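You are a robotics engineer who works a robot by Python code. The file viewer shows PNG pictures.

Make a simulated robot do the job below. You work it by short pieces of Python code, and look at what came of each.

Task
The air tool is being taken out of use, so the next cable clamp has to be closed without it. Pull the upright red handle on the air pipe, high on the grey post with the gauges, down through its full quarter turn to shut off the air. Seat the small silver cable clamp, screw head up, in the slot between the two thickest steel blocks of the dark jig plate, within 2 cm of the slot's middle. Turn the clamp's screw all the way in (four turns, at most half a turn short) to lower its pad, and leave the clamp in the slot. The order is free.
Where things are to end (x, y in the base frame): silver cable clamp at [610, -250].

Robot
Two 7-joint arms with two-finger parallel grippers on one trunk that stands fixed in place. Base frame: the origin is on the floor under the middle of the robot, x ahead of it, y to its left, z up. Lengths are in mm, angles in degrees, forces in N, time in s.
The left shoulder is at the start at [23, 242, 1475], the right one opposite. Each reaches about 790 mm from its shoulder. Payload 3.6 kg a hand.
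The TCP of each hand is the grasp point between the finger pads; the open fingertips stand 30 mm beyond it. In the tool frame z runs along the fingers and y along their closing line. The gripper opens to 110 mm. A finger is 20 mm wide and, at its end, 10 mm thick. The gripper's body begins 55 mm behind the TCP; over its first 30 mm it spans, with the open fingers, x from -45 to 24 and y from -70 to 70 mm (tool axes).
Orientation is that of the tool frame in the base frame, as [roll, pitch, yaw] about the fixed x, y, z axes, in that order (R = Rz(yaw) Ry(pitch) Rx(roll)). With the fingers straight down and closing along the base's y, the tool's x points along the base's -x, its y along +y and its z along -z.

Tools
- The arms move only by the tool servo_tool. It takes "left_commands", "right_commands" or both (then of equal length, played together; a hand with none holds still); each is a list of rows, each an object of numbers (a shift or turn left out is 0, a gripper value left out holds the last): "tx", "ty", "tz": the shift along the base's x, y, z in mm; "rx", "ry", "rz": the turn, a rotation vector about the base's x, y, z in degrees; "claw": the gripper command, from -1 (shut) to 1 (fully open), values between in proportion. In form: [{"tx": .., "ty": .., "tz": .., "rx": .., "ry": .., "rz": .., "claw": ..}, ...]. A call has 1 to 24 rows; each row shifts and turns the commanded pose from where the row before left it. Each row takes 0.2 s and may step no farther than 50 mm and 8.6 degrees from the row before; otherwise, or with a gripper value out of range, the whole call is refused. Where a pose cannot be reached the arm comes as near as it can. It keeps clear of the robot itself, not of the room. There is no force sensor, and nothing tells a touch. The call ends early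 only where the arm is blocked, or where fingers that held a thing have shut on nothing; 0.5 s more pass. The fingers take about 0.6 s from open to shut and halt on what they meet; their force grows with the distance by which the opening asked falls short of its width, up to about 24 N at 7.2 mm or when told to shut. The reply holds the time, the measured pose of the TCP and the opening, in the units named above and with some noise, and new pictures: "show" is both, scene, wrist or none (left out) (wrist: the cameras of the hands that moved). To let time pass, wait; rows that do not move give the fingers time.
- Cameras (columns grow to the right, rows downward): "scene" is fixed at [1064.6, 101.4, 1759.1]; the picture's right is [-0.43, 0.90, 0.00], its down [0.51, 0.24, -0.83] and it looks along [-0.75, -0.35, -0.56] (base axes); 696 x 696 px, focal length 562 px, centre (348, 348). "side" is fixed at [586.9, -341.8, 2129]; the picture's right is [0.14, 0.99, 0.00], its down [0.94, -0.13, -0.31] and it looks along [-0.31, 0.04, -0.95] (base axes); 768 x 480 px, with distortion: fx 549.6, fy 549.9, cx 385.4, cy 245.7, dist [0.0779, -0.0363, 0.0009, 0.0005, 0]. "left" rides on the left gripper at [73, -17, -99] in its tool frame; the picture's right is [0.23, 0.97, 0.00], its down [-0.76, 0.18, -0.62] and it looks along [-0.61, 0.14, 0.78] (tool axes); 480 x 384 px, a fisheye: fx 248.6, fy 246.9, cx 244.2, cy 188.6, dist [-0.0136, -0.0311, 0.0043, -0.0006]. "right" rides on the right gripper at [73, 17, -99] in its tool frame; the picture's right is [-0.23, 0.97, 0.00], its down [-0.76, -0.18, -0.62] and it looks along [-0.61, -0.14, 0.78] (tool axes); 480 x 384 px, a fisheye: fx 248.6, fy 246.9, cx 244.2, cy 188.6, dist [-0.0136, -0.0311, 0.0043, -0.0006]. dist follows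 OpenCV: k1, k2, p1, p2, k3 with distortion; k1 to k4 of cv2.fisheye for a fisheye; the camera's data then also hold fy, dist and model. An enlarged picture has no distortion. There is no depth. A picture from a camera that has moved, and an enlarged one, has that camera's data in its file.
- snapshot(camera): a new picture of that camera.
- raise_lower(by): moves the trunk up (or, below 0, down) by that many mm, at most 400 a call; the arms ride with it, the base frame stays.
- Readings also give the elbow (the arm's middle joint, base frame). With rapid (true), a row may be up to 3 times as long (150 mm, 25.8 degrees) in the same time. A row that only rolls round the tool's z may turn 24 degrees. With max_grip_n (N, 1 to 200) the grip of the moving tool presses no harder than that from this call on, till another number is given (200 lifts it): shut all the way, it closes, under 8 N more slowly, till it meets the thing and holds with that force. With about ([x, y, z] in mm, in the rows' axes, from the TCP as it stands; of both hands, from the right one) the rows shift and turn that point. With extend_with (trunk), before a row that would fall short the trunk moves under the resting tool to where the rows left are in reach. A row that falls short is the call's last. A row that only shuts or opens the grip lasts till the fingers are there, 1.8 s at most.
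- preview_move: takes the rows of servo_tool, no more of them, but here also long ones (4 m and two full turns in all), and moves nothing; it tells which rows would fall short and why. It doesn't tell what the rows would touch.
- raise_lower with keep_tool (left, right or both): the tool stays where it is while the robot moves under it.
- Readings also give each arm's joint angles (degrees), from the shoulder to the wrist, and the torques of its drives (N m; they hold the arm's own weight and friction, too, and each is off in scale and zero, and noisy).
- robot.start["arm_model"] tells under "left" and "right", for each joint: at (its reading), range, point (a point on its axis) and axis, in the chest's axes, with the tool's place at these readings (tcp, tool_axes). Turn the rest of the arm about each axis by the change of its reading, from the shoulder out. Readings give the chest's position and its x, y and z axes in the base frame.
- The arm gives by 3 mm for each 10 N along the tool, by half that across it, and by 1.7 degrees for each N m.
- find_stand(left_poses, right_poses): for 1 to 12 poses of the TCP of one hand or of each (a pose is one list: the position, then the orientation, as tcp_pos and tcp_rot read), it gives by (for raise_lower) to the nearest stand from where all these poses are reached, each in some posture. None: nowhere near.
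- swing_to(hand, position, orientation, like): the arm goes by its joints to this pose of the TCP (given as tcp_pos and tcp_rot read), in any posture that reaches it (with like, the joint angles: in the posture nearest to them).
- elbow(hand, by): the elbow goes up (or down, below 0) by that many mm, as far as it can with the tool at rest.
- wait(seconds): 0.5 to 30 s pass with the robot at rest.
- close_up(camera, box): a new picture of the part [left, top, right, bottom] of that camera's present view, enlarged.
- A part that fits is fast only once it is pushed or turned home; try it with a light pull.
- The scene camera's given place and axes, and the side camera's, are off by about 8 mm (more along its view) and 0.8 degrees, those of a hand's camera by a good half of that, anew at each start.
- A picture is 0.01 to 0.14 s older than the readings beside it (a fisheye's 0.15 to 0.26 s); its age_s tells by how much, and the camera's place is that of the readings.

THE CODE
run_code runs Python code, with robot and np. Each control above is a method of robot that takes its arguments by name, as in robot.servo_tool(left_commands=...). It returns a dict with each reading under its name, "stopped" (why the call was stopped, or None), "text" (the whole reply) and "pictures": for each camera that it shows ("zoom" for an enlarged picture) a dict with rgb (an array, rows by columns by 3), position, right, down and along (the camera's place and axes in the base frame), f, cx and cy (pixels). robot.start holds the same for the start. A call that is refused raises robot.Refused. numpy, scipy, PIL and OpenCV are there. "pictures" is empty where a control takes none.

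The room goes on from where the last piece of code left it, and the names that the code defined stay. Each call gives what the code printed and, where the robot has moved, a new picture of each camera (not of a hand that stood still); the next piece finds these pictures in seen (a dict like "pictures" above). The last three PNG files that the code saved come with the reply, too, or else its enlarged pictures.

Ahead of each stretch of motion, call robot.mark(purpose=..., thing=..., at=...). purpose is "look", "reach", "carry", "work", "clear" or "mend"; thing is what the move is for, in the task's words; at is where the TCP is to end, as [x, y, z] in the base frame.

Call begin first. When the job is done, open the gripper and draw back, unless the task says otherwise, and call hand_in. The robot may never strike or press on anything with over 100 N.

Request:
begin()

```text
The code runs in /workdir/runs/start0.
clock: 0.0
left_tcp_pos: [285.8, -8.4, 1593.3]
left_tcp_rot: [-179.9, 0.0, -179.8]
left_grip_width: 110.1
left_joint angles: [135.4, 9.7, -84.0, 87.3, -91.6, 129.1, -140.9]
left_joint torques: [8.33, 3.03, 5.2, -4.11, 0.05, 0.0, 0.01]
left_elbow: [240.9, 264.2, 1697.9]
right_tcp_pos: [304.4, -381.8, 1530.1]
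right_tcp_rot: [179.9, -0.1, -180.0]
right_grip_width: 109.9
right_joint angles: [2.1, 123.6, 22.5, 108.5, -92.3, 122.3, 165.9]
right_joint torques: [7.62, 11.12, 4.61, -3.95, 0.04, 0.01, -0.1]
right_elbow: [46.1, -495.3, 1660.9]
trunk travel left (down, up): [-589.0, 174.0]
chest position: [2.6, -0.1, 1475.9]
chest axes: [[1.0, 0.0004, -0.0087], [-0.0004, 1.0, 0.0002], [0.0087, -0.0002, 1.0]]
at 0 s; pictures: scene, right, left, side
```

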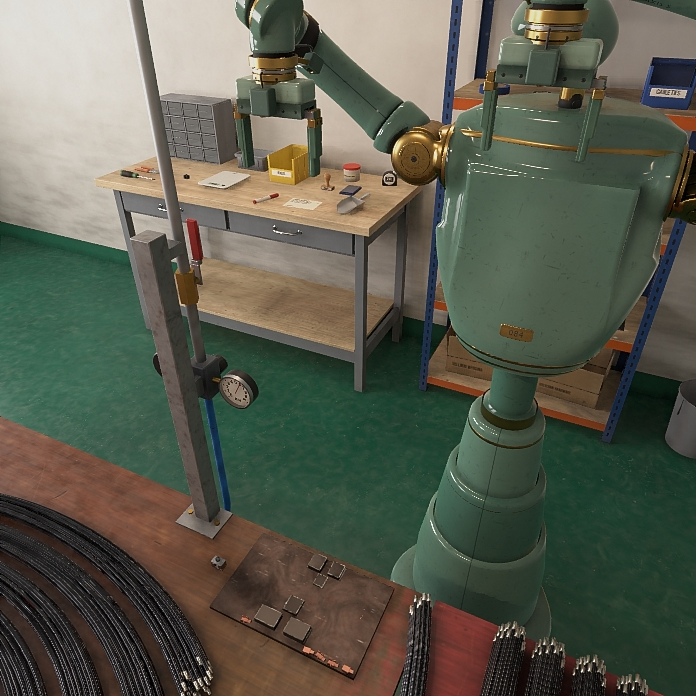

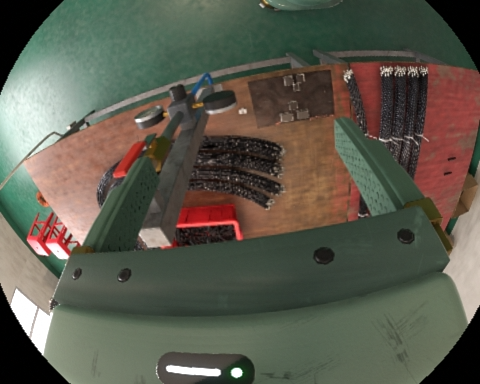

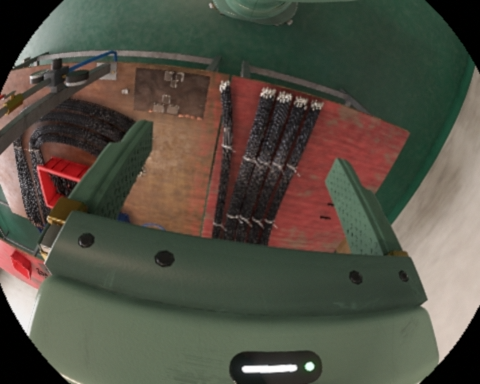

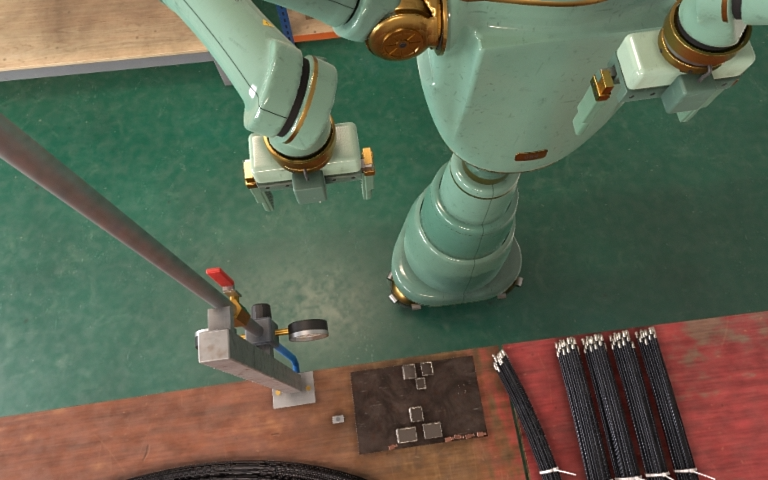

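```python
import json, os
from PIL import Image
print(robot.start.keys())
print(robot.start["arm_model"])
for k,v in robot.start["pictures"].items():
    print(k,{a:(b if a!='rgb' else b.shape) for a,b in v.items()})
Z={}
def cu(name,cam,box):
    r=robot.close_up(camera=cam,box=box)
    p=r["pictures"]["zoom"]; Z[name]=p
    Image.fromarray(p["rgb"]).save(name+".png")
    print(name,{a:(b if a!='rgb' else b.shape) for a,b in p.items()})
    return p
cu("sc_valve","scene",[125,200,245,320])
cu("sc_jig","scene",[195,510,405,690])
cu("sd_jig","side",[320,340,500,470])
```

```text
dict_keys(['stopped', 'text', 'clock', 'left_tcp_pos', 'left_tcp_rot', 'left_grip_width', 'left_joint angles', 'left_joint torques', 'left_elbow', 'right_tcp_pos', 'right_tcp_rot', 'right_grip_width', 'right_joint angles', 'right_joint torques', 'right_elbow', 'trunk travel left (down, up)', 'chest position', 'chest axes', 'pictures', 'arm_model'])
{'left': {'at': [135.42, 9.71, -84.03, 87.27, -91.63, 129.11, -140.91], 'range': [[-66.0, 170.0], [-23.0, 147.0], [-147.0, 147.0], [2.0, 144.0], [-164.0, 164.0], [-164.0, 164.0], [-172.0, 172.0]], 'point': [[19.6, 174.0, 0.2], [19.6, 242.0, 0.2], [84.3, 257.8, 65.9], [236.6, 266.1, 224.9], [263.8, 182.9, 265.9], [278.8, -7.3, 310.2], [279.2, -7.5, 255.2]], 'axis': [[0.0, -1.0, 0.0002], [-0.7125, 0.0001, 0.7017], [-0.6916, -0.1688, -0.7023], [0.721, -0.1026, -0.6853], [-0.0765, 0.9711, -0.2259], [0.5401, 0.6746, 0.5031], [-0.0084, 0.0024, 1.0]], 'slides': [False, False, False, False, False, False, False], 'tcp': [280.4, -7.8, 120.2], 'tool_axes': [[-1.0, -0.0025, -0.0084], [-0.0024, 1.0, -0.0024], [0.0084, -0.0024, -1.0]]}, 'right': {'at': [2.13, 123.63, 22.49, 108.55, -92.28, 122.25, 165.91], 'range': [[-66.0, 170.0], [-23.0, 147.0], [-147.0, 147.0], [2.0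, 144.0], [-164.0, 164.0], [-164.0, 164.0], [-172.0, 172.0]], 'point': [[19.6, -173.4, 0.3], [19.6, -241.4, 0.3], [17.7, -319.4, 52.1], [39.7, -495.0, 183.3], [127.8, -473.1, 216.5], [298.3, -381.9, 247.5], [298.9, -381.9, 192.5]], 'axis': [[0.0, -1.0, 0.0002], [-0.9993, 0.0, -0.0374], [-0.0207, -0.8325, 0.5536], [-0.4109, 0.5119, 0.7544], [0.8707, 0.4657, 0.1582], [0.2158, 0.8399, -0.4981], [0.0095, 0.0001, -1.0]], 'slides': [False, False, False, False, False, False, False], 'tcp': [300.1, -381.9, 57.5], 'tool_axes': [[-1.0, 0.0002, -0.0095], [0.0002, 1.0, 0.0001], [0.0095, 0.0001, -1.0]]}}
scene {'position': array([1064.6,  101.4, 1759.1]), 'right': array([-0.4258,  0.9048,  0.    ]), 'down': array([ 0.5066,  0.2384, -0.8285]), 'along': array([-0.7497, -0.3528, -0.5599]), 'f': 561.7, 'cx': 348.0, 'cy': 348.0, 'age_s': 0.055, 'rgb': (696, 696, 3)}
right {'position': array([ 232.1, -367.5, 1628.7]), 'right': array([2.268e-01, 9.739e-01, 3.000e-04]), 'down': array([ 0.7613, -0.1775,  0.6235]), 'along': array([ 0.6073, -0.1412, -0.7818]), 'f': 248.6, 'cx': 244.2, 'cy': 188.6, 'fy': 246.9, 'dist': array([-0.0136, -0.0311,  0.0043, -0.0006]), 'model': 'fisheye', 'age_s': 0.218, 'rgb': (384, 480, 3)}
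left {'position': array([ 212.1,  -24.4, 1692.3]), 'right': array([-0.2309,  0.973 , -0.0013]), 'down': array([0.7618, 0.1815, 0.6217]), 'along': array([ 0.6052,  0.1425, -0.7832]), 'f': 248.6, 'cx': 244.2, 'cy': 188.6, 'fy': 246.9, 'dist': array([-0.0136, -0.0311,  0.0043, -0.0006]), 'model': 'fisheye', 'age_s': 0.208, 'rgb': (384, 480, 3)}
side {'position': array([ 586.9, -341.8, 2129. ]), 'right': array([0.1363, 0.9907, 0.    ]), 'down': array([ 0.9424, -0.1296, -0.3082]), 'along': array([-0.3053,  0.042 , -0.9513]), 'f': 549.6, 'cx': 385.4, 'cy': 245.7, 'fy': 549.9, 'dist': array([ 0.0779, -0.0363,  0.0009,  0.0005,  0.    ]), 'model': 'radial', 'age_s': 0.052, 'rgb': (480, 768, 3)}
sc_valve {'position': array([1064.6,  101.4, 1759.1]), 'right': array([-0.4258,  0.9048,  0.    ]), 'down': array([ 0.5066,  0.2384, -0.8285]), 'along': array([-0.7497, -0.3528, -0.5599]), 'f': 3257.6, 'cx': 1293.4, 'cy': 858.4, 'age_s': 0.055, 'rgb': (696, 696, 3)}
sc_jig {'position': array([1064.6,  101.4, 1759.1]), 'right': array([-0.4258,  0.9048,  0.    ]), 'down': array([ 0.5066,  0.2384, -0.8285]), 'along': array([-0.7497, -0.3528, -0.5599]), 'f': 1861.5, 'cx': 507.1, 'cy': -457.4, 'age_s': 0.055, 'rgb': (696, 696, 3)}
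sd_jig {'position': array([ 586.9, -341.8, 2129. ]), 'right': array([0.1363, 0.9907, 0.    ]), 'down': array([ 0.9424, -0.1296, -0.3082]), 'along': array([-0.3053,  0.042 , -0.9513]), 'f': 2065.9, 'cx': 292.4, 'cy': -352.0, 'age_s': 0.052, 'rgb': (480, 768, 3)}
at 0 s; pictures: sc_valve.png, sc_jig.png, sd_jig.png
```

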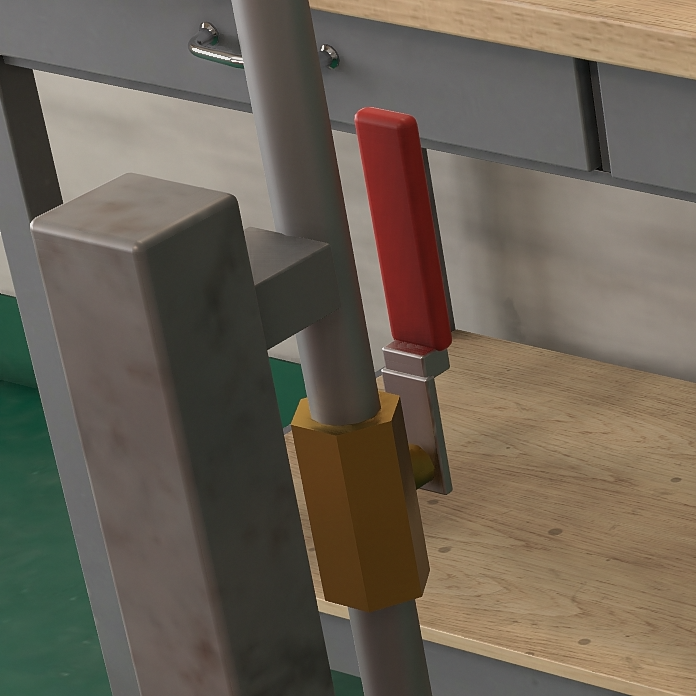

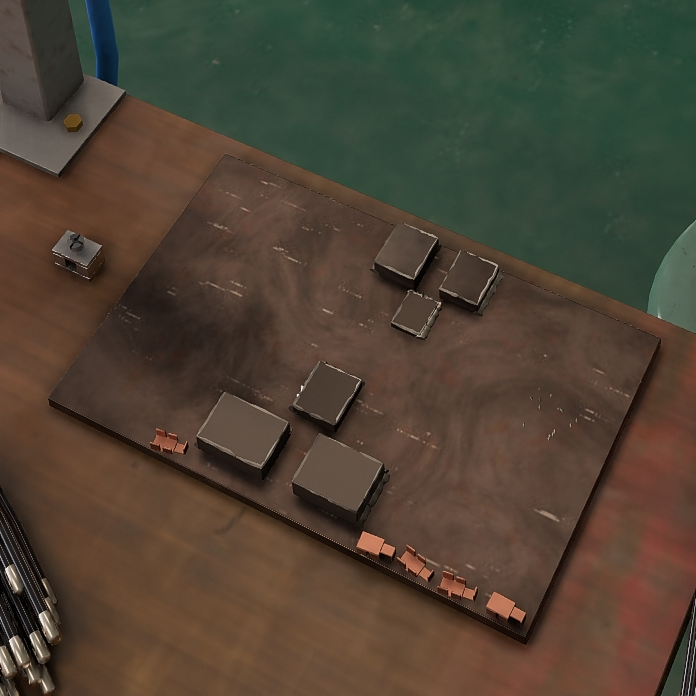

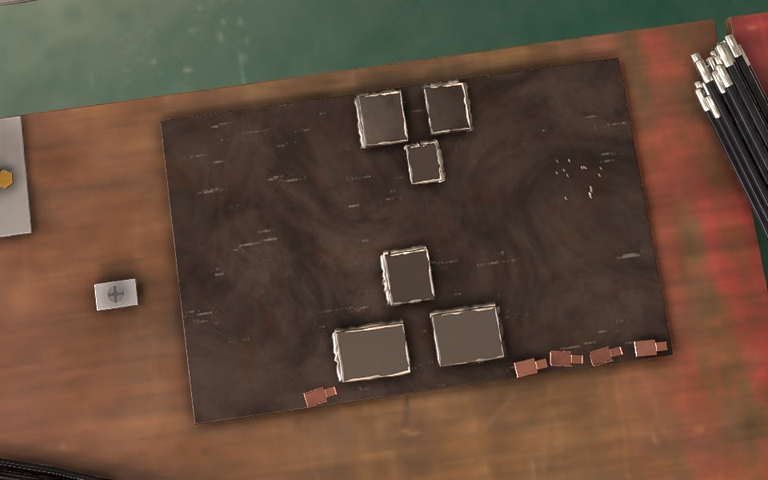

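```python
cu("sc_clamp","scene",[195,540,241,586])
cu("sd_clamp","side",[318,406,358,431])
cu("sd_valve","side",[175,255,335,375])
```

```text
sc_clamp {'position': array([1064.6,  101.4, 1759.1]), 'right': array([-0.4258,  0.9048,  0.    ]), 'down': array([ 0.5066,  0.2384, -0.8285]), 'along': array([-0.7497, -0.3528, -0.5599]), 'f': 8498.1, 'cx': 2315.0, 'cy': -2905.0, 'age_s': 0.055, 'rgb': (696, 696, 3)}
sd_clamp {'position': array([ 586.9, -341.8, 2129. ]), 'right': array([0.1363, 0.9907, 0.    ]), 'down': array([ 0.9424, -0.1296, -0.3082]), 'along': array([-0.3053,  0.042 , -0.9513]), 'f': 8693.4, 'cx': 1128.2, 'cy': -2468.6, 'age_s': 0.052, 'rgb': (480, 768, 3)}
sd_valve {'position': array([ 586.9, -341.8, 2129. ]), 'right': array([0.1363, 0.9907, 0.    ]), 'down': array([ 0.9424, -0.1296, -0.3082]), 'along': array([-0.3053,  0.042 , -0.9513]), 'f': 2208.7, 'cx': 903.4, 'cy': -36.8, 'age_s': 0.052, 'rgb': (480, 768, 3)}
at 0 s; pictures: sc_clamp.png, sd_clamp.png, sd_valve.png
```

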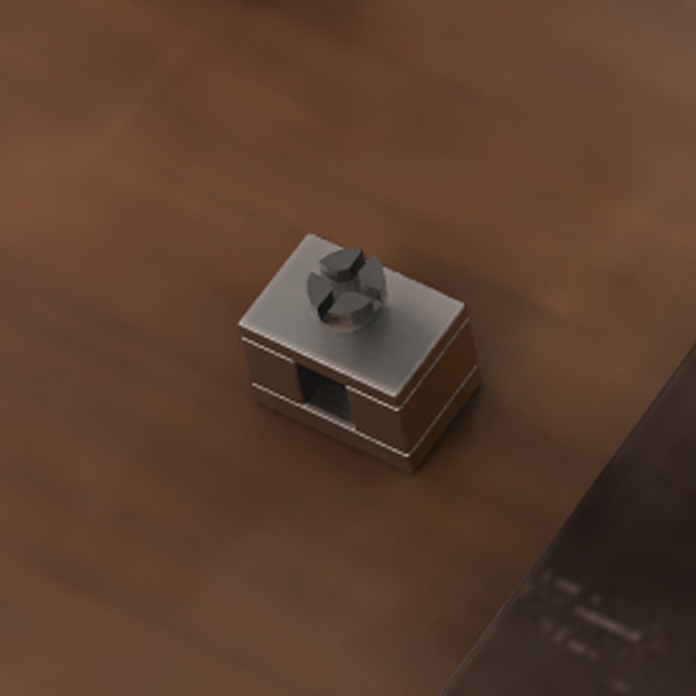

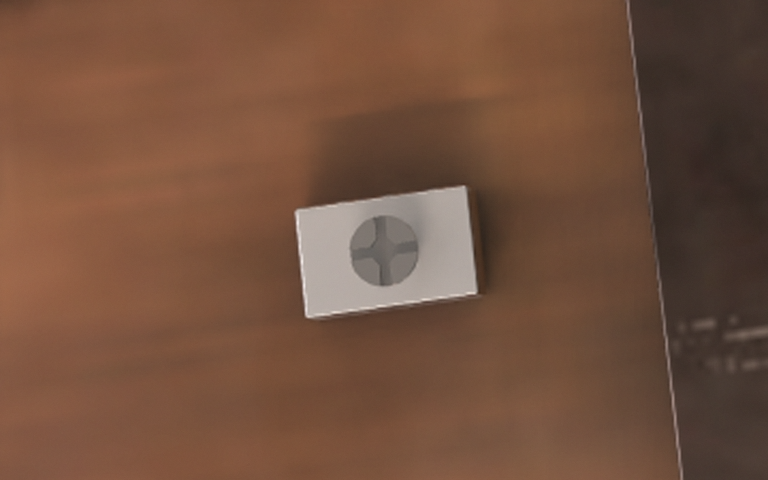

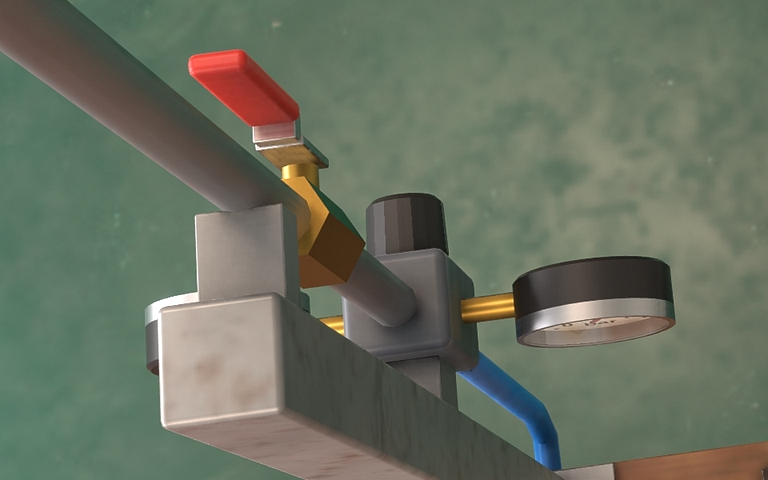

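```python
cu("l_1","left",[80,130,240,258])
cu("r_1","right",[170,130,370,290])
cu("r_2","right",[60,50,260,210])
```

```text
l_1 {'position': array([ 212.1,  -24.4, 1692.3]), 'right': array([-0.2309,  0.973 , -0.0013]), 'down': array([0.7618, 0.1815, 0.6217]), 'along': array([ 0.6052,  0.1425, -0.7832]), 'f': 596.4, 'cx': 489.9, 'cy': 222.7, 'age_s': 0.208, 'rgb': (480, 480, 3)}
r_1 {'position': array([ 232.1, -367.5, 1628.7]), 'right': array([2.268e-01, 9.739e-01, 3.000e-04]), 'down': array([ 0.7613, -0.1775,  0.6235]), 'along': array([ 0.6073, -0.1412, -0.7818]), 'f': 515.5, 'cx': 169.6, 'cy': 183.0, 'age_s': 0.218, 'rgb': (480, 480, 3)}
r_2 {'position': array([ 232.1, -367.5, 1628.7]), 'right': array([2.268e-01, 9.739e-01, 3.000e-04]), 'down': array([ 0.7613, -0.1775,  0.6235]), 'along': array([ 0.6073, -0.1412, -0.7818]), 'f': 392.6, 'cx': 451.5, 'cy': 389.2, 'age_s': 0.218, 'rgb': (480, 480, 3)}
at 0 s; pictures: l_1.png, r_1.png, r_2.png
```

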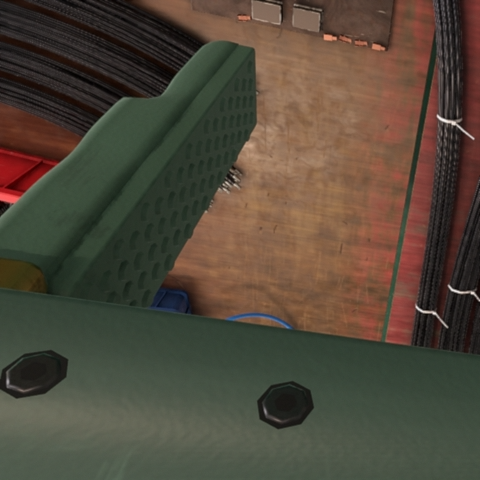

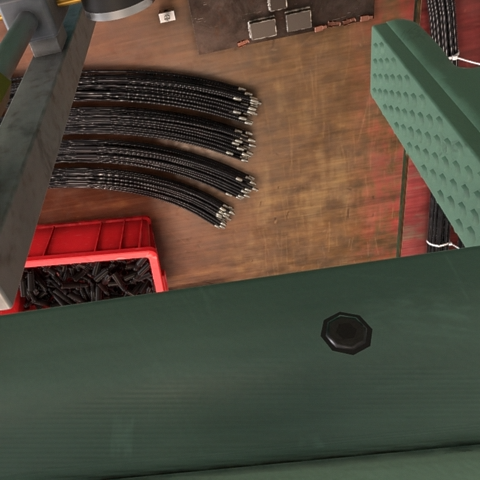

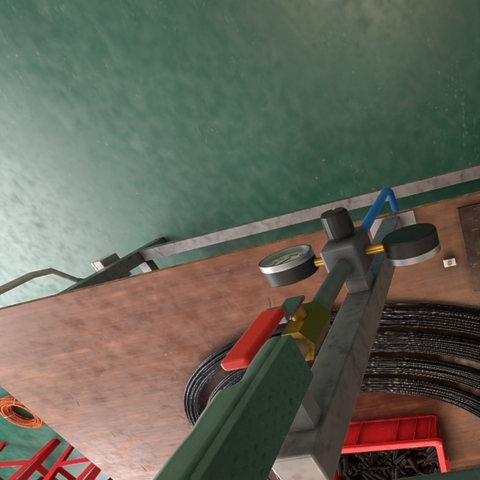

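```python
import cv2
from scipy.spatial.transform import Rotation as Rot
np.set_printoptions(precision=2,suppress=True)
def ray(p,uv):
    u,v=uv
    fx=p['f']; fy=p.get('fy',fx)
    m=p.get('model')
    if m=='fisheye':
        K=np.array([[fx,0,p['cx']],[0,fy,p['cy']],[0,0,1]])
        x,y=cv2.fisheye.undistortPoints(np.array([[[u,v]]],float),K,np.array(p['dist'],float))[0,0]
    elif m=='radial':
        K=np.array([[fx,0,p['cx']],[0,fy,p['cy']],[0,0,1]])
        x,y=cv2.undistortPoints(np.array([[[u,v]]],float),K,np.array(p['dist'],float))[0,0]
    else:
        x=(u-p['cx'])/fx; y=(v-p['cy'])/fy
    d=np.array(p['right'])*x+np.array(p['down'])*y+np.array(p['along'])
    return np.array(p['position'],float),d/np.linalg.norm(d)
def tri(*obs):
    A=np.zeros((3,3));b=np.zeros(3);rs=[]
    for p,uv in obs:
        o,d=ray(p,uv);M=np.eye(3)-np.outer(d,d);A+=M;b+=M@o;rs.append((o,M))
    X=np.linalg.solve(A,b)
    return X,[round(float(np.linalg.norm(M@(X-o))),2) for o,M in rs]
def onz(p,uv,z):
    o,d=ray(p,uv);return o+d*(z-o[2])/d[2]
def proj(p,X):
    X=np.atleast_2d(np.array(X,float))-np.array(p['position'])
    c=np.stack([X@np.array(p['right']),X@np.array(p['down']),X@np.array(p['along'])],1)
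    fx=p['f']; fy=p.get('fy',fx);K=np.array([[fx,0,p['cx']],[0,fy,p['cy']],[0,0,1]])
    m=p.get('model')
    if m=='fisheye':
        return cv2.fisheye.projectPoints(c[None],np.zeros(3),np.zeros(3),K,np.array(p['dist'],float))[0].reshape(-1,2)
    return cv2.projectPoints(c,np.zeros(3),np.zeros(3),K,np.array(p['dist'],float) if m=='radial' else None)[0].reshape(-1,2)
a=Z['sc_clamp'];b=Z['sd_clamp']
for n,u,v in [('-x-y',(309,234),(296,210)),('-x+y',(465,304),(467,186)),('+x+y',(399,397),(477,294)),('+x-y',(239,323),(306,318)),('head',(346,280),(384,251))]:
    print(n,tri((a,u),(b,v)))
a=Z['sc_jig'];b=Z['sd_jig']
for n,u,v in [('plate --',(225,155),(161,121)),('plate -+',(660,339),(618,58)),('plate ++',(526,637),(671,353)),('plate +-',(49,400),(195,423)),
  ('A--',(226,393),(333,329)),('A-+',(289,422),(405,321)),('A++',(260,470),(410,373)),('A+-',(197,436),(339,382)),
  ('B--',(320,434),(431,313)),('B-+',(385,466),(499,305)),('B++',(357,515),(504,358)),('B+-',(292,483),(437,366))]:
    print(n,tri((a,u),(b,v)))
a=Z['sc_valve'];b=Z['sd_valve']
for n,u,v in [('handle top',(386,115),(217,60)),('post top ++',(138,248),(281,410)),('post top +-',(32,224),(163,428)),('post top -+',(236,196),(276,294)),('post top --',(130,174),(160,308))]:
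    print(n,tri((a,u),(b,v)))
cu("sc_slot","scene",[245,585,320,660])
cu("sd_slot","side",[380,400,460,450])
cu("r_valve","right",[105,120,185,200])
```

```text
-x-y (array([ 543.1 , -454.27,  768.37]), [11.02, 11.02])
-x+y (array([ 543.3 , -428.55,  768.84]), [10.92, 10.92])
+x+y (array([ 558.59, -428.65,  768.33]), [11.21, 11.21])
+x-y (array([ 558.52, -454.38,  768.65]), [11.11, 11.11])
head (array([ 550.9 , -441.28,  776.08]), [10.99, 10.99])
plate -- (array([ 448.16, -401.57,  757.98]), [10.79, 10.79])
plate -+ (array([449.92, -99.72, 758.27]), [10.3, 10.3])
plate ++ (array([ 634.53, -100.92,  757.18]), [9.93, 9.93])
plate +- (array([ 633.36, -402.55,  756.62]), [10.7, 10.7])
A-- (array([ 590.5 , -309.61,  764.93]), [10.43, 10.43])
A-+ (array([ 592.63, -265.16,  771.26]), [9.41, 9.41])
A++ (array([ 622.95, -266.29,  769.98]), [10.03, 10.03])
A+- (array([ 621.27, -309.79,  768.35]), [11.33, 11.33])
B-- (array([ 589.91, -247.65,  767.63]), [9.91, 9.91])
B-+ (array([ 591.43, -205.12,  769.87]), [9.38, 9.38])
B++ (array([ 622.22, -206.59,  769.87]), [10.33, 10.33])
B+- (array([ 620.9 , -248.27,  767.11]), [10.71, 10.71])
handle top (array([ 350.44, -540.25, 1401.69]), [8.35, 8.35])
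post top ++ (array([ 473.19, -522.43, 1411.51]), [7.87, 7.87])
post top +- (array([ 473.32, -559.55, 1411.8 ]), [8.48, 8.48])
post top -+ (array([ 435.55, -521.83, 1411.84]), [8.17, 8.17])
post top -- (array([ 434.93, -559.51, 1411.61]), [8.11, 8.11])
sc_slot {'position': array([1064.6,  101.4, 1759.1]), 'right': array([-0.43,  0.9 ,  0.  ]), 'down': array([ 0.51,  0.24, -0.83]), 'along': array([-0.75, -0.35, -0.56]), 'f': 5212.2, 'cx': 955.8, 'cy': -2199.4, 'age_s': 0.055, 'rgb': (696, 696, 3)}
sd_slot {'position': array([ 586.9, -341.8, 2129. ]), 'right': array([0.14, 0.99, 0.  ]), 'down': array([ 0.94, -0.13, -0.31]), 'along': array([-0.31,  0.04, -0.95]), 'f': 5317.1, 'cx': 52.4, 'cy': -1477.3, 'age_s': 0.052, 'rgb': (480, 768, 3)}
r_valve {'position': array([ 232.1, -367.5, 1628.7]), 'right': array([0.23, 0.97, 0.  ]), 'down': array([ 0.76, -0.18,  0.62]), 'along': array([ 0.61, -0.14, -0.78]), 'f': 1163.7, 'cx': 762.5, 'cy': 398.6, 'age_s': 0.218, 'rgb': (480, 480, 3)}
at 0 s; pictures: sc_slot.png, sd_slot.png, r_valve.png
```

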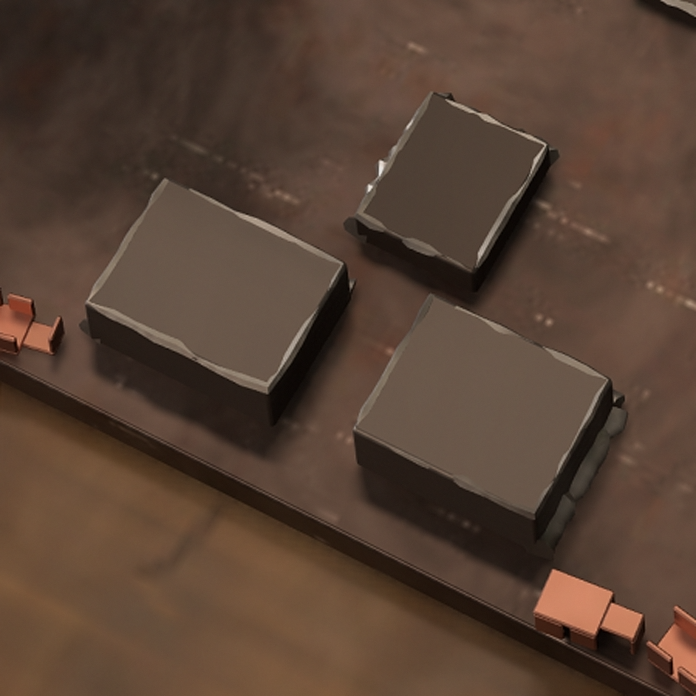

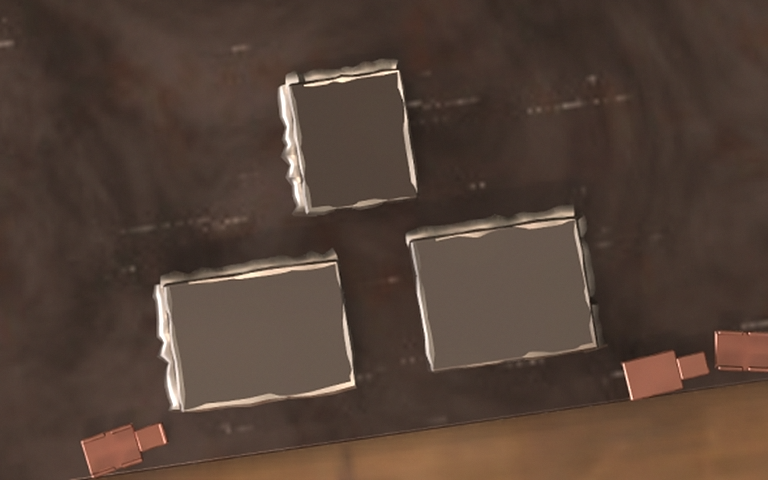

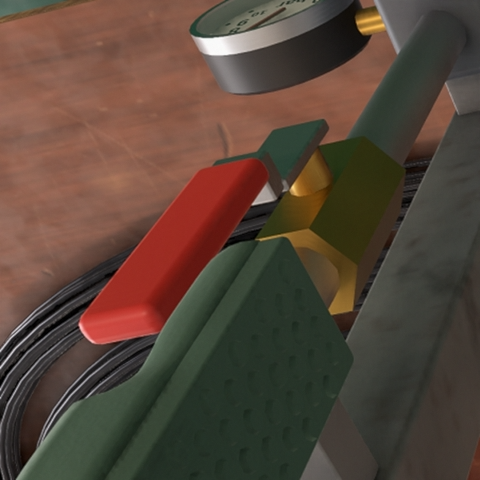

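```python
def cu(name,cam,box):
    r=robot.close_up(camera=cam,box=[float(x) for x in box])
    p=r["pictures"]["zoom"]; p['cam']=cam; p['r']={k:v for k,v in r.items() if k!='pictures'}; Z[name]=p
    Image.fromarray(p["rgb"]).save(name+".png")
    return p
cu("sc_rh","scene",[220,70,340,190])
cu("sc_lh","scene",[470,40,620,190])
cu("sd_rh","side",[230,125,390,225])
print(Z['sd_rh']['r'])
```

```text
{'stopped': None, 'text': '4.82 times; it has an f, cx and cy of its own', '4.82 times; it has an f, cx and cy of its own': ''}
at 0 s; pictures: sc_rh.png, sc_lh.png, sd_rh.png
```

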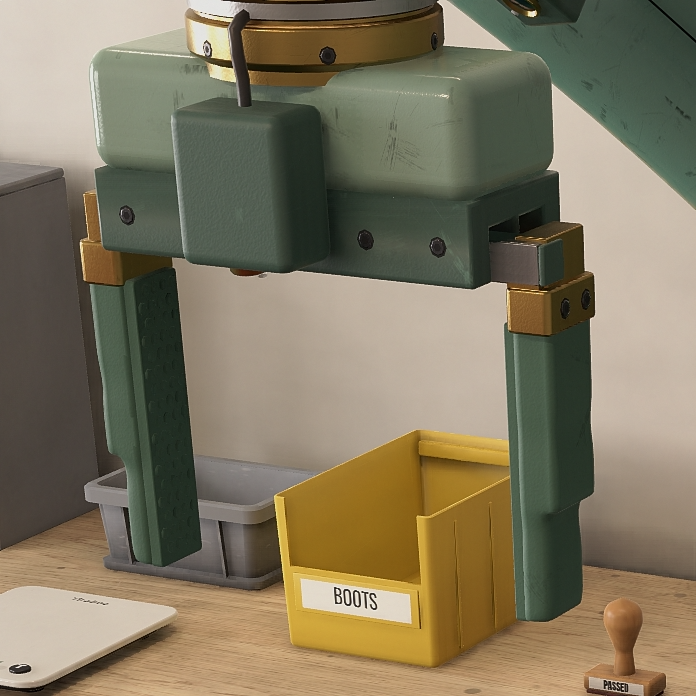

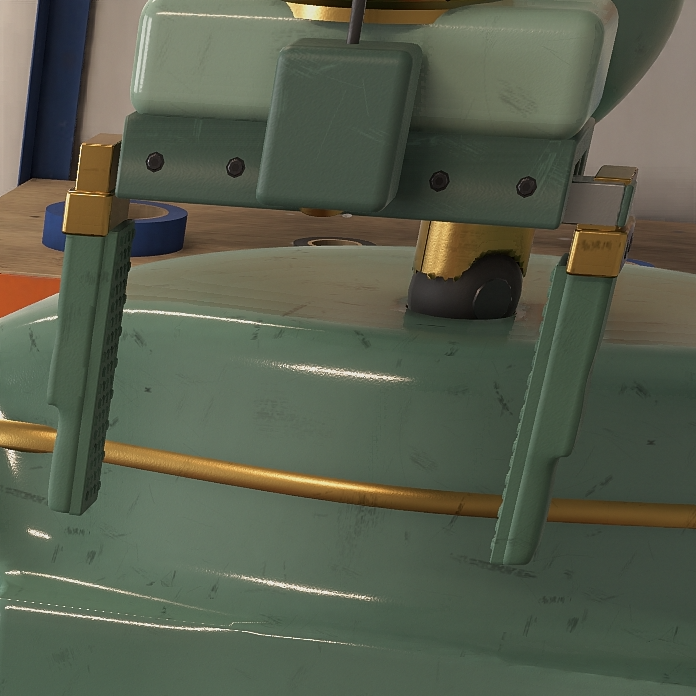

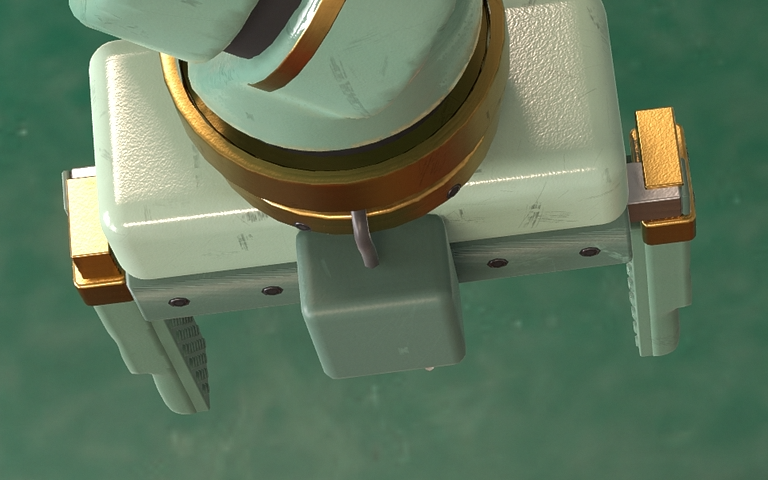

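```python
cu("sd_lh","side",[560,40,720,140])
cu("r_jig","right",[232,45,342,155])
cu("l_jig","left",[112,40,222,150])
```

```text
at 0 s; pictures: sd_lh.png, r_jig.png, l_jig.png
```

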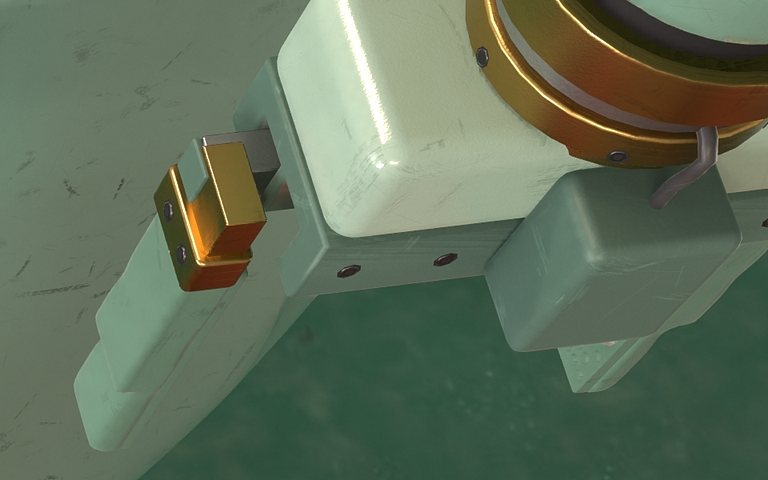

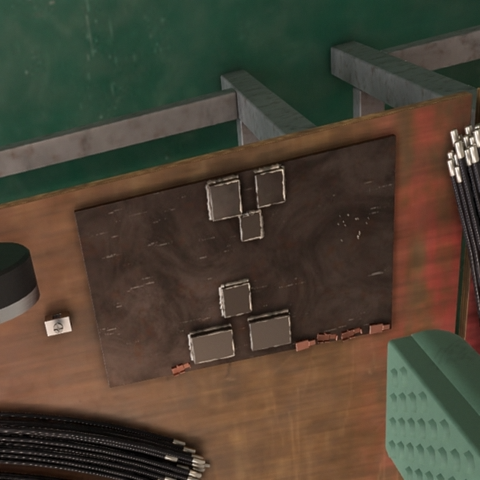

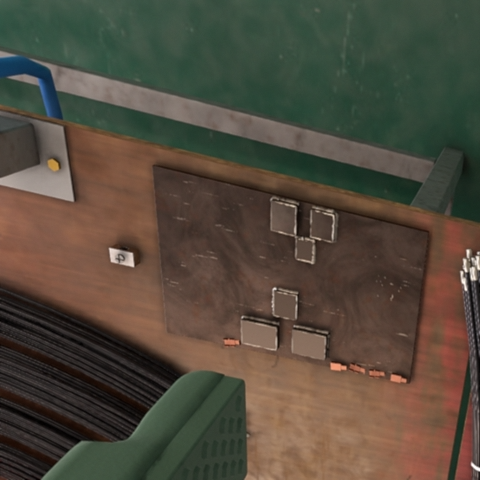

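```python
cu("r_f1","right",[120,135,180,195])
cu("r_f2","right",[315,105,375,165])
cu("r_post","right",[120,200,190,270])
```

```text
at 0 s; pictures: r_f1.png, r_f2.png, r_post.png
```

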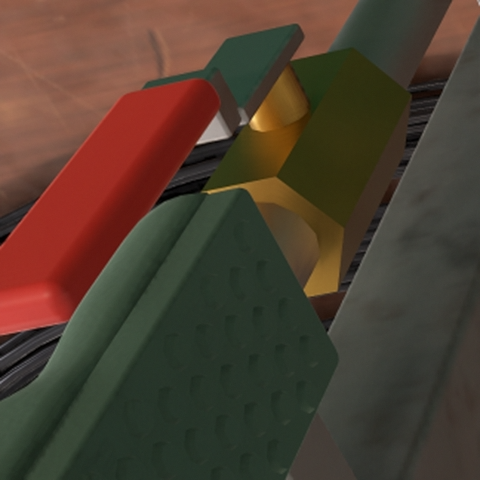

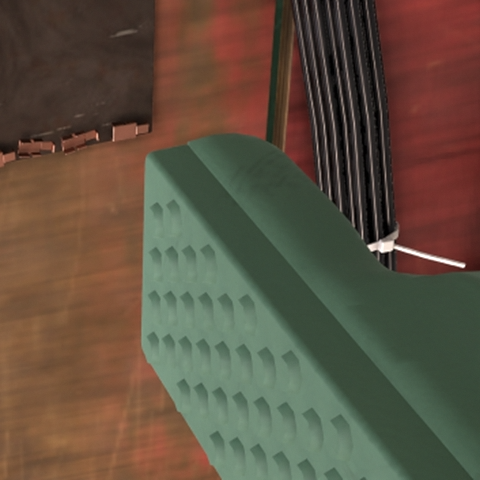

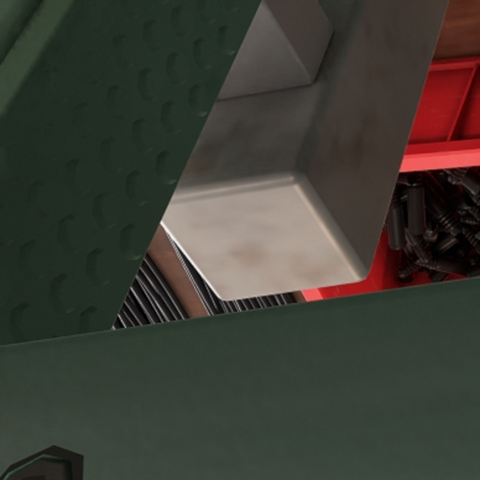

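```python
from scipy.optimize import least_squares
for n in Z:
    if 'cam' not in Z[n]:
        Z[n]['cam']={'sc':'scene','sd':'side','r':'right','l':'left'}[n.split('_')[0]]
for k,v in robot.start['pictures'].items():
    Z['S_'+k]=dict(v); Z['S_'+k]['cam']=k
def Rm(rpy): return Rot.from_euler('xyz',rpy,degrees=True).as_matrix()
S=robot.start
POSE={'R0':(np.array(S['right_tcp_pos']),Rm(S['right_tcp_rot'])),'L0':(np.array(S['left_tcp_pos']),Rm(S['left_tcp_rot']))}
CAMS=['scene','side','right','left']
def camRT(p,c):
    R=np.stack([p['right'],p['down'],p['along']],1).astype(float)
    U,_,Vt=np.linalg.svd(R);R=U@Vt
    return R@Rot.from_rotvec(np.radians(c[:3])).as_matrix(), np.array(p['position'])+R@c[3:]
def dircam(p,uv):
    q=dict(p);q['right']=[1,0,0];q['down']=[0,1,0];q['along']=[0,0,1]
    return ray(q,uv)[1]
# observations: (point name, picture, uv, sigma px); tool points are "name@pose"
OBS=[]
def add(pic,s,**kw):
    for k,v in kw.items(): OBS.append((k.replace('__','@'),pic,v,s))
add('sc_clamp',3,c_mm=(309,234),c_mp=(465,304),c_pp=(399,397),c_pm=(239,323),head=(346,280))
add('sd_clamp',3,c_mm=(296,210),c_mp=(467,186),c_pp=(477,294),c_pm=(306,318),head=(384,251))
add('sc_jig',1.2,p_mm=(225,155),p_mp=(660,339),p_pp=(526,637),p_pm=(49,400),bolt=(73,121))
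add('sd_jig',1.2,p_mm=(161,121),p_mp=(618,58),p_pp=(671,353),p_pm=(195,423),bolt=(4,179))
add('r_jig',1,p_mm=(76,211),p_mp=(394,136),p_pp=(391,332),p_pm=(110,387),head=(58,326))
add('l_jig',1,p_mm=(153,166),p_mp=(429,232),p_pp=(409,384),p_pm=(167,334),head=(120,258),bolt=(53,164))
add('sc_valve',3,t_pp=(138,248),t_pm=(31,222),t_mp=(237,195),t_mm=(130,172))
add('sd_valve',3,t_pp=(282,413),t_pm=(162,430),t_mp=(277,292),t_mm=(158,307))
add('r_post',3,t_pp=(365,283),t_pm=(222,302),t_mp=(298,177))
# valve
add('sc_valve',2,lev_bot=(452,491))
add('r_valve',2,lev_bot=(323,119))
add('sd_valve',2,lev_bot=(328,161))
# tool points. tool x = -base x
add('sc_rh',3,f_pm__R0=(201,549),f_mm__R0=(163,567),f_mp__R0=(517,620),s1__R0=(127,214),s3__R0=(366,240),s4__R0=(438,246))
add('sc_lh',3,f_mm__L0=(81,515),f_pm__L0=(97,499),f_mp__L0=(492,563),s1__L0=(155,161),s2__L0=(236,167),s3__L0=(439,181),s4__L0=(526,187))
add('sd_rh',3,f_mm__R0=(210,409),f_mp__R0=(640,356),s1__R0=(178,302),s2__R0=(272,290),s3__R0=(497,263),s4__R0=(590,252))
add('sd_lh',3,s1__L0=(349,271),s2__L0=(445,260),f_mp__L0=(574,392))
add('r_f1',3,f_pm__R0=(245,189),f_mm__R0=(340,356))
add('r_f2',3,f_pp__R0=(146,153),f_mp__R0=(141,347))
TOOLPRIOR={'f_pm':([10,-55,30],1.),'f_mm':([-10,-55,30],1.),'f_pp':([10,55,30],1.),'f_mp':([-10,55,30],1.),
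 's1':([-22,-50,-65],20),'s2':([-22,-27,-65],20),'s3':([-22,27,-65],20),'s4':([-22,50,-65],20)}
EXTRA=[]
def BA(verbose=True):
    global CORR,PT
    names=sorted({o[0].split('@')[0] for o in OBS})
    x0=[np.zeros(24)]
    for n in names:
        if n in TOOLPRIOR: x0.append(np.array(TOOLPRIOR[n][0],float))
        else: x0.append(tri(*[(Z[o[1]],o[2]) for o in OBS if o[0]==n])[0])
    x0=np.concatenate(x0)
    D=[dircam(Z[o[1]],o[2]) for o in OBS]
    pics=sorted({o[1] for o in OBS})
    def unpack(x):
        return {c:x[6*i:6*i+6] for i,c in enumerate(CAMS)},{n:x[24+3*i:27+3*i] for i,n in enumerate(names)}
    def res(x):
        C,P=unpack(x);r=[]
        RT={k:camRT(Z[k],C[Z[k]['cam']]) for k in pics}
        for (n,pic,uv,s),d in zip(OBS,D):
            if '@' in n:
                a,b=n.split('@');X=POSE[b][0]+POSE[b][1]@P[a]
            else: X=P[n]
            R,T=RT[pic];c=R.T@(X-T)
            r+=list((c[:2]/c[2]-d[:2]/d[2])*Z[pic]['f']/s)
        for c in CAMS:
            k=1 if c in('scene','side') else .55
            r+=list(C[c]/(k*np.array([.5,.5,.5,4.5,4.5,8])))
        for n,(v,s) in TOOLPRIOR.items():
            if n in P: r+=list((P[n]-v)/s)
        for f in EXTRA: r+=list(f(P))
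        return np.array(r)
    sol=least_squares(res,x0)
    CORR,PT=unpack(sol.x)
    cov=np.linalg.inv(sol.jac.T@sol.jac);sd=np.sqrt(np.diag(cov));SC,SP=unpack(sd)
    if verbose:
        for c in CAMS: print(c,CORR[c],SC[c])
        for n in names: print(n,PT[n],SP[n])
    r=sol.fun[:2*len(OBS)].reshape(-1,2)
    print('rms',np.sqrt((r**2).mean()),[(o[0],o[1],q.round(1)) for o,q in zip(OBS,r) if abs(q).max()>2])
EXTRA.append(lambda P:[(P['p_mm'][2]-P[k][2])/.3 for k in('p_mp','p_pp','p_pm')])
EXTRA.append(lambda P:[(P['s1'][1]+P['s4'][1])/.3,(P['s2'][1]+P['s3'][1])/.3]+[(P['s1'][i]-P[k][i])/.2 for i in(0,2) for k in('s2','s3','s4')])
BA()
```

```text
scene [ 0.22 -0.35 -0.21 -1.42 -2.6   0.41] [0.17 0.13 0.08 2.07 2.51 1.4 ]
side [ 0.6   0.25 -0.07  2.67 -0.56 -2.31] [0.14 0.12 0.07 1.42 1.77 1.01]
right [ 0.08  0.32 -0.57  4.09 -0.35  5.22] [0.15 0.11 0.14 0.47 0.63 0.82]
left [-0.25 -0.16  0.37 -0.88  0.46  5.35] [0.17 0.14 0.15 2.14 2.2  2.73]
bolt [ 465.39 -502.32  770.74] [1.98 1.88 3.27]
c_mm [ 537.95 -451.08  777.48] [1.91 1.63 2.94]
c_mp [ 538.07 -425.49  778.02] [1.92 1.57 2.94]
c_pm [ 553.3  -451.12  777.65] [1.91 1.62 2.92]
c_pp [ 553.25 -425.51  777.42] [1.92 1.57 2.93]
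f_mm [ -9.56 -55.43  29.96] [0.58 0.43 0.63]
f_mp [-9.35 55.77 30.17] [0.57 0.39 0.63]
f_pm [  9.42 -55.57  29.77] [0.57 0.46 0.65]
f_pp [10.   55.59 29.82] [0.65 0.53 0.91]
head [ 545.23 -438.42  783.94] [1.88 1.58 2.87]
lev_bot [ 358.46 -530.05 1290.63] [0.92 0.92 1.09]
p_mm [ 443.21 -398.72  767.83] [1.97 1.58 3.04]
p_mp [443.14 -99.02 767.77] [2.07 1.03 3.05]
p_pm [ 628.3  -398.55  767.81] [1.95 1.59 3.04]
p_pp [628.25 -99.12 767.89] [2.03 1.02 3.06]
s1 [-23.52 -45.91 -64.03] [0.78 0.31 0.71]
s2 [-23.52 -25.18 -64.01] [0.79 0.33 0.72]
s3 [-23.52  25.16 -64.01] [0.8  0.34 0.72]
s4 [-23.53  45.88 -64.03] [0.8  0.32 0.72]
t_mm [ 434.41 -557.96 1418.27] [1.22 1.15 1.34]
t_mp [ 435.35 -519.29 1418.91] [0.88 0.77 0.97]
t_pm [ 473.63 -557.18 1418.57] [0.92 0.84 1.01]
t_pp [ 473.95 -519.72 1418.54] [0.91 0.78 0.99]
rms 0.4712441050293625 [('p_pp', 'r_jig', array([-0.7, -2.3]))]
at 0 s; pictures: none, as the robot has not moved
```

```python
def C(n):
    p=dict(Z[n]) if isinstance(n,str) else dict(n)
    R,T=camRT(p,CORR[p['cam']]);p['position']=T;p['right'],p['down'],p['along']=R.T
    return p
a=C('sc_slot');b=C('sd_slot')
for n,u,v in [('A--',(164,178),(165,286)),('A-+',(348,264),(338,261)),('A++',(269,394),(355,386)),('A+-',(86,304),(183,411)),
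  ('B--',(430,294),(411,242)),('B-+',(613,378),(578,218)),('B++',(535,517),(596,346)),('B+-',(354,428),(431,371)),('C++',(474,271),(417,197)),('C+-',(354,217),(308,212))]:
    print(n,tri((a,u),(b,v)))
def zon(p,uv,xy):
    o,d=ray(p,uv);t=((np.array(xy)-o[:2])@d[:2])/(d[:2]@d[:2]);return o+t*d
A=tri((a,(269,394)),(b,(355,386)))[0];print('A bottom',zon(a,(273,426),A[:2]))
B=tri((a,(354,428)),(b,(431,371)))[0];print('B bottom',zon(a,(358,462),B[:2]))
a=C('sc_clamp');b=C('sd_clamp')
print('clamp bottom',zon(a,(412,472),PT['c_pp'][:2]))
print('head dia',np.linalg.norm(onz(b,(350,252),784)-onz(b,(419,250),784)))
a=C('sc_valve');b=C('sd_valve');c=C('r_valve')
print('handle top',tri((a,(386,115)),(b,(216,60)),(c,(122,332))))
print('lever bottom -y corner',zon(c,(277,129),(358,-548)))
cu("sc_v2","scene",[180,250,215,290]);cu("sd_v2","side",[198,260,262,310]);cu("r_v2","right",[110,132,165,187])
```

```text
A-- (array([ 587.31, -305.6 ,  780.44]), [0.26, 0.26])
A-+ (array([ 587.11, -263.11,  780.2 ]), [0.08, 0.08])
A++ (array([ 615.94, -263.47,  779.02]), [0.05, 0.05])
A+- (array([ 616.02, -305.35,  779.56]), [0.24, 0.24])
B-- (array([ 585.34, -245.11,  780.23]), [0.14, 0.14])
B-+ (array([ 585.31, -204.14,  781.12]), [0.01, 0.01])
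B++ (array([ 614.93, -204.72,  779.66]), [0.14, 0.14])
B+- (array([ 615.02, -244.85,  779.77]), [0.01, 0.01])
C++ (array([ 575.12, -241.53,  775.26]), [0.05, 0.05])
C+- (array([ 575.24, -268.69,  775.15]), [0.42, 0.42])
A bottom [ 616.01 -263.55  767.74]
B bottom [ 615.01 -244.84  767.76]
clamp bottom [ 553.31 -425.56  761.32]
head dia 10.19731733283954
handle top (array([ 351.75, -537.98, 1410.08]), [0.68, 0.89, 0.73])
lever bottom -y corner [ 359.4  -547.06 1288.31]
at 0 s; pictures: sc_v2.png, sd_v2.png, r_v2.png
```

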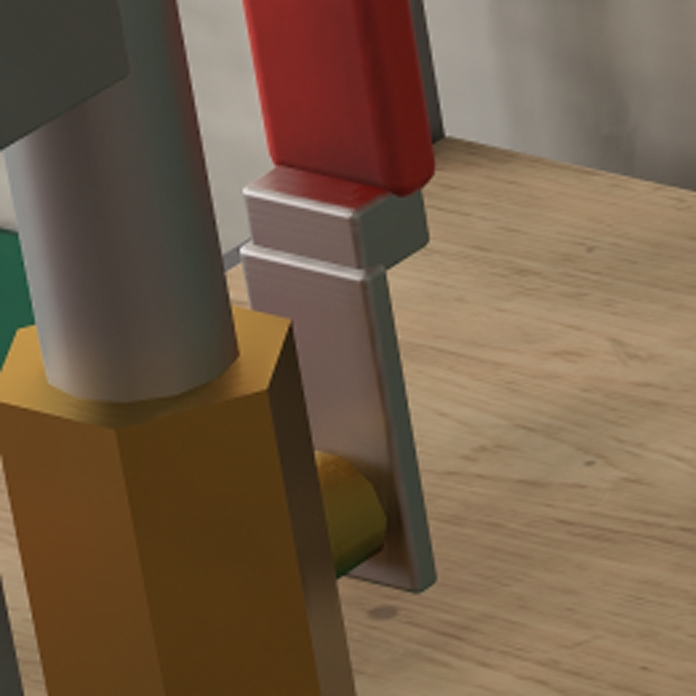

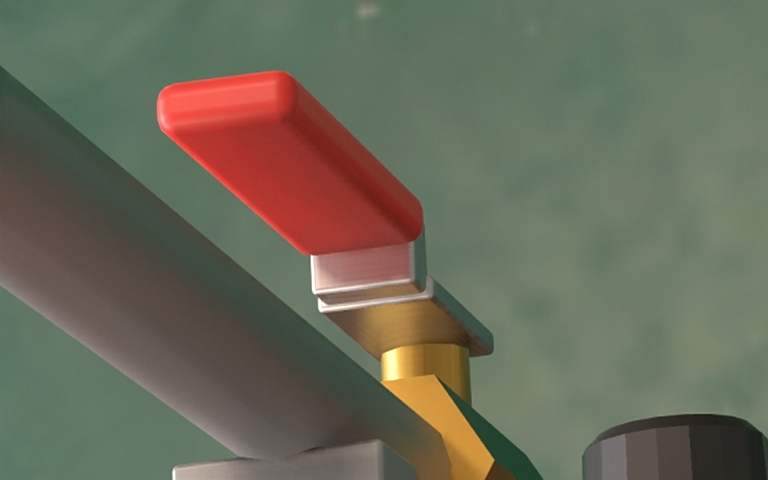

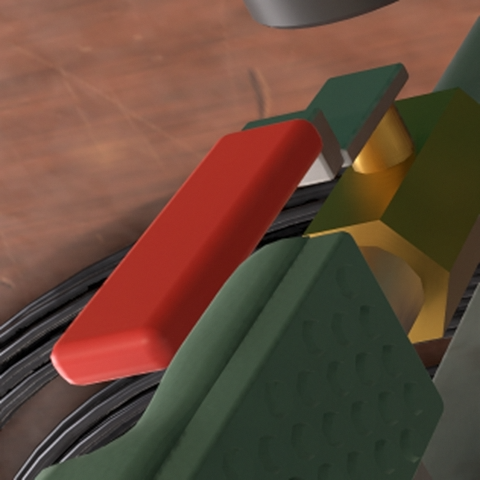

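```python
a=C('sc_v2');b=C('sd_v2');c=C('r_v2')
def onax(p,uv,i,val):
    o,d=ray(p,uv);return o+d*(val-o[i])/d[i]
print('lever bot -x+y',tri((a,(437,584)),(b,(493,337)),(c,(401,62))))
print('lever bot +x+y',tri((a,(419,593)),(b,(494,353)),(c,(409,78))))
print('step top +x+y',tri((a,(353,210)),(b,(413,281))))
print('step top +x-y',tri((a,(243,189)),(b,(313,294))))
print('hex top -x+y',tri((a,(292,320)),(b,(435,375)),(c,(380,220))))
print('stem',onax(a,(386,520),0,361.5),onax(a,(335,452),0,361.5),onax(b,(382,354),0,361.5),onax(b,(468,349),0,361.5))
print('red bottom',onax(a,(400,194),0,355),onax(a,(275,163),0,355),onax(c,(305,118),0,347.5),onax(c,(225,134),0,347.5))
print('red top',[onz(b,u,1409) for u in[(156,88),(292,70),(297,120),(161,135)]])
a=C('sc_valve');b=C('sd_valve');c=C('r_valve')
print('hex',zon(a,(429,566),tri((C('sc_v2'),(292,320)),(C('sd_v2'),(435,375)))[0][:2]))
a=C('S_scene');b=C('S_side');c=C('S_right');d=C('S_left')
print('gauge L',tri((a,(238,388)),(b,(308,329)),(c,(219,101))))
print('gauge R',tri((c,(149,116)),(d,(38,77))))
print('knob',tri((a,(224,361)),(b,(260,306)),(c,(176,88))))
print('pipe',tri((a,(174,230)),(b,(215,298))))
```

```text
lever bot -x+y (array([ 358.27, -529.91, 1290.4 ]), [0.2, 0.24, 0.4])
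lever bot +x+y (array([ 361.56, -529.64, 1291.07]), [0.28, 0.3, 0.39])
step top +x+y (array([ 360.7 , -530.81, 1337.31]), [0.04, 0.04])
step top +x-y (array([ 360.46, -546.29, 1336.61]), [0.01, 0.01])
hex top -x+y (array([ 374.27, -529.83, 1330.27]), [0.15, 0.19, 0.16])
stem [ 361.5  -532.68 1299.25] [ 361.5  -538.45 1306.48] [ 361.5  -545.22 1300.31] [ 361.5  -532.41 1296.46]
red bottom [ 355.   -528.91 1337.2 ] [ 355.   -546.05 1337.52] [ 347.5  -529.48 1337.85] [ 347.5  -546.26 1337.3 ]
red top [array([ 348.04, -548.12, 1409.  ]), array([ 347.97, -528.94, 1409.  ]), array([ 355.46, -528.55, 1409.  ]), array([ 355.07, -547.66, 1409.  ])]
hex [ 374.04 -529.96 1271.71]
gauge L (array([ 390.04, -454.78, 1102.08]), [1.27, 1.65, 0.48])
gauge R (array([ 381.99, -622.14, 1107.99]), [3.04, 3.04])
knob (array([ 332.82, -536.09, 1104.31]), [4.96, 2.75, 2.42])
pipe (array([ 390.41, -540.72, 1404.95]), [2.59, 2.59])
at 0 s; pictures: none, as the robot has not moved
```

```python
AM=S['arm_model']
def fk(q,side='right',chest=None):
    m=AM[side];R=np.eye(3);t=np.zeros(3);pts=[]
    for i in range(7):
        a=R@np.array(m['axis'][i]);p=R@np.array(m['point'][i])+t;pts.append(p)
        Q=Rot.from_rotvec(a/np.linalg.norm(a)*np.radians(q[i]-m['at'][i])).as_matrix()
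        R=Q@R;t=Q@(t-p)+p
    P=R@np.array(m['tcp'])+t;T=R@np.array(m['tool_axes']).T
    if chest is None: chest=(S['chest position'],S['chest axes'])
    c=np.array(chest[0]);A=np.array(chest[1]).T
    return c+A@P,A@T,np.array([c+A@p for p in pts])
print(fk(S['right_joint angles']))
def rpy(R): return Rot.from_matrix(R).as_euler('xyz',degrees=True)
for poses in ([[545,-438,808,180,0,180],[601,-254,812,180,0,90]],[[601,-254,812,180,0,90]],[[545,-438,808,180,0,180]]):
    print(robot.find_stand(right_poses=poses)['text'])
print(robot.find_stand(left_poses=[[545,-438,808,180,0,180]])['text'])
print(robot.find_stand(left_poses=[[601,-254,812,180,0,180]])['text'])
r=robot.preview_move(right_commands=[dict(tx=-20,ty=-156,tz=-145,ry=-90),dict(tx=46),dict(ty=-60,tz=-25,rx=45),dict(ty=-25,tz=-60,rx=45)])
print(r)
```

```text
(array([ 303.41, -382.04, 1530.69]), array([[-1.,  0.,  0.],
       [ 0.,  1.,  0.],
       [-0.,  0., -1.]]), array([[  22.27, -173.49, 1475.99],
       [  22.3 , -241.49, 1475.98],
       [  20.91, -319.53, 1527.74],
       [  44.19, -495.21, 1658.62],
       [ 132.58, -473.36, 1691.08],
       [ 303.36, -382.22, 1720.7 ],
       [ 303.46, -382.17, 1665.7 ]]))
by: -500.0
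by: -500.0
by: -400.0
by: None
by: None
{'stopped': None, 'text': 'every row is in reach', 'every row is in reach': '', 'pictures': {}}
at 0 s; pictures: scene, side
```

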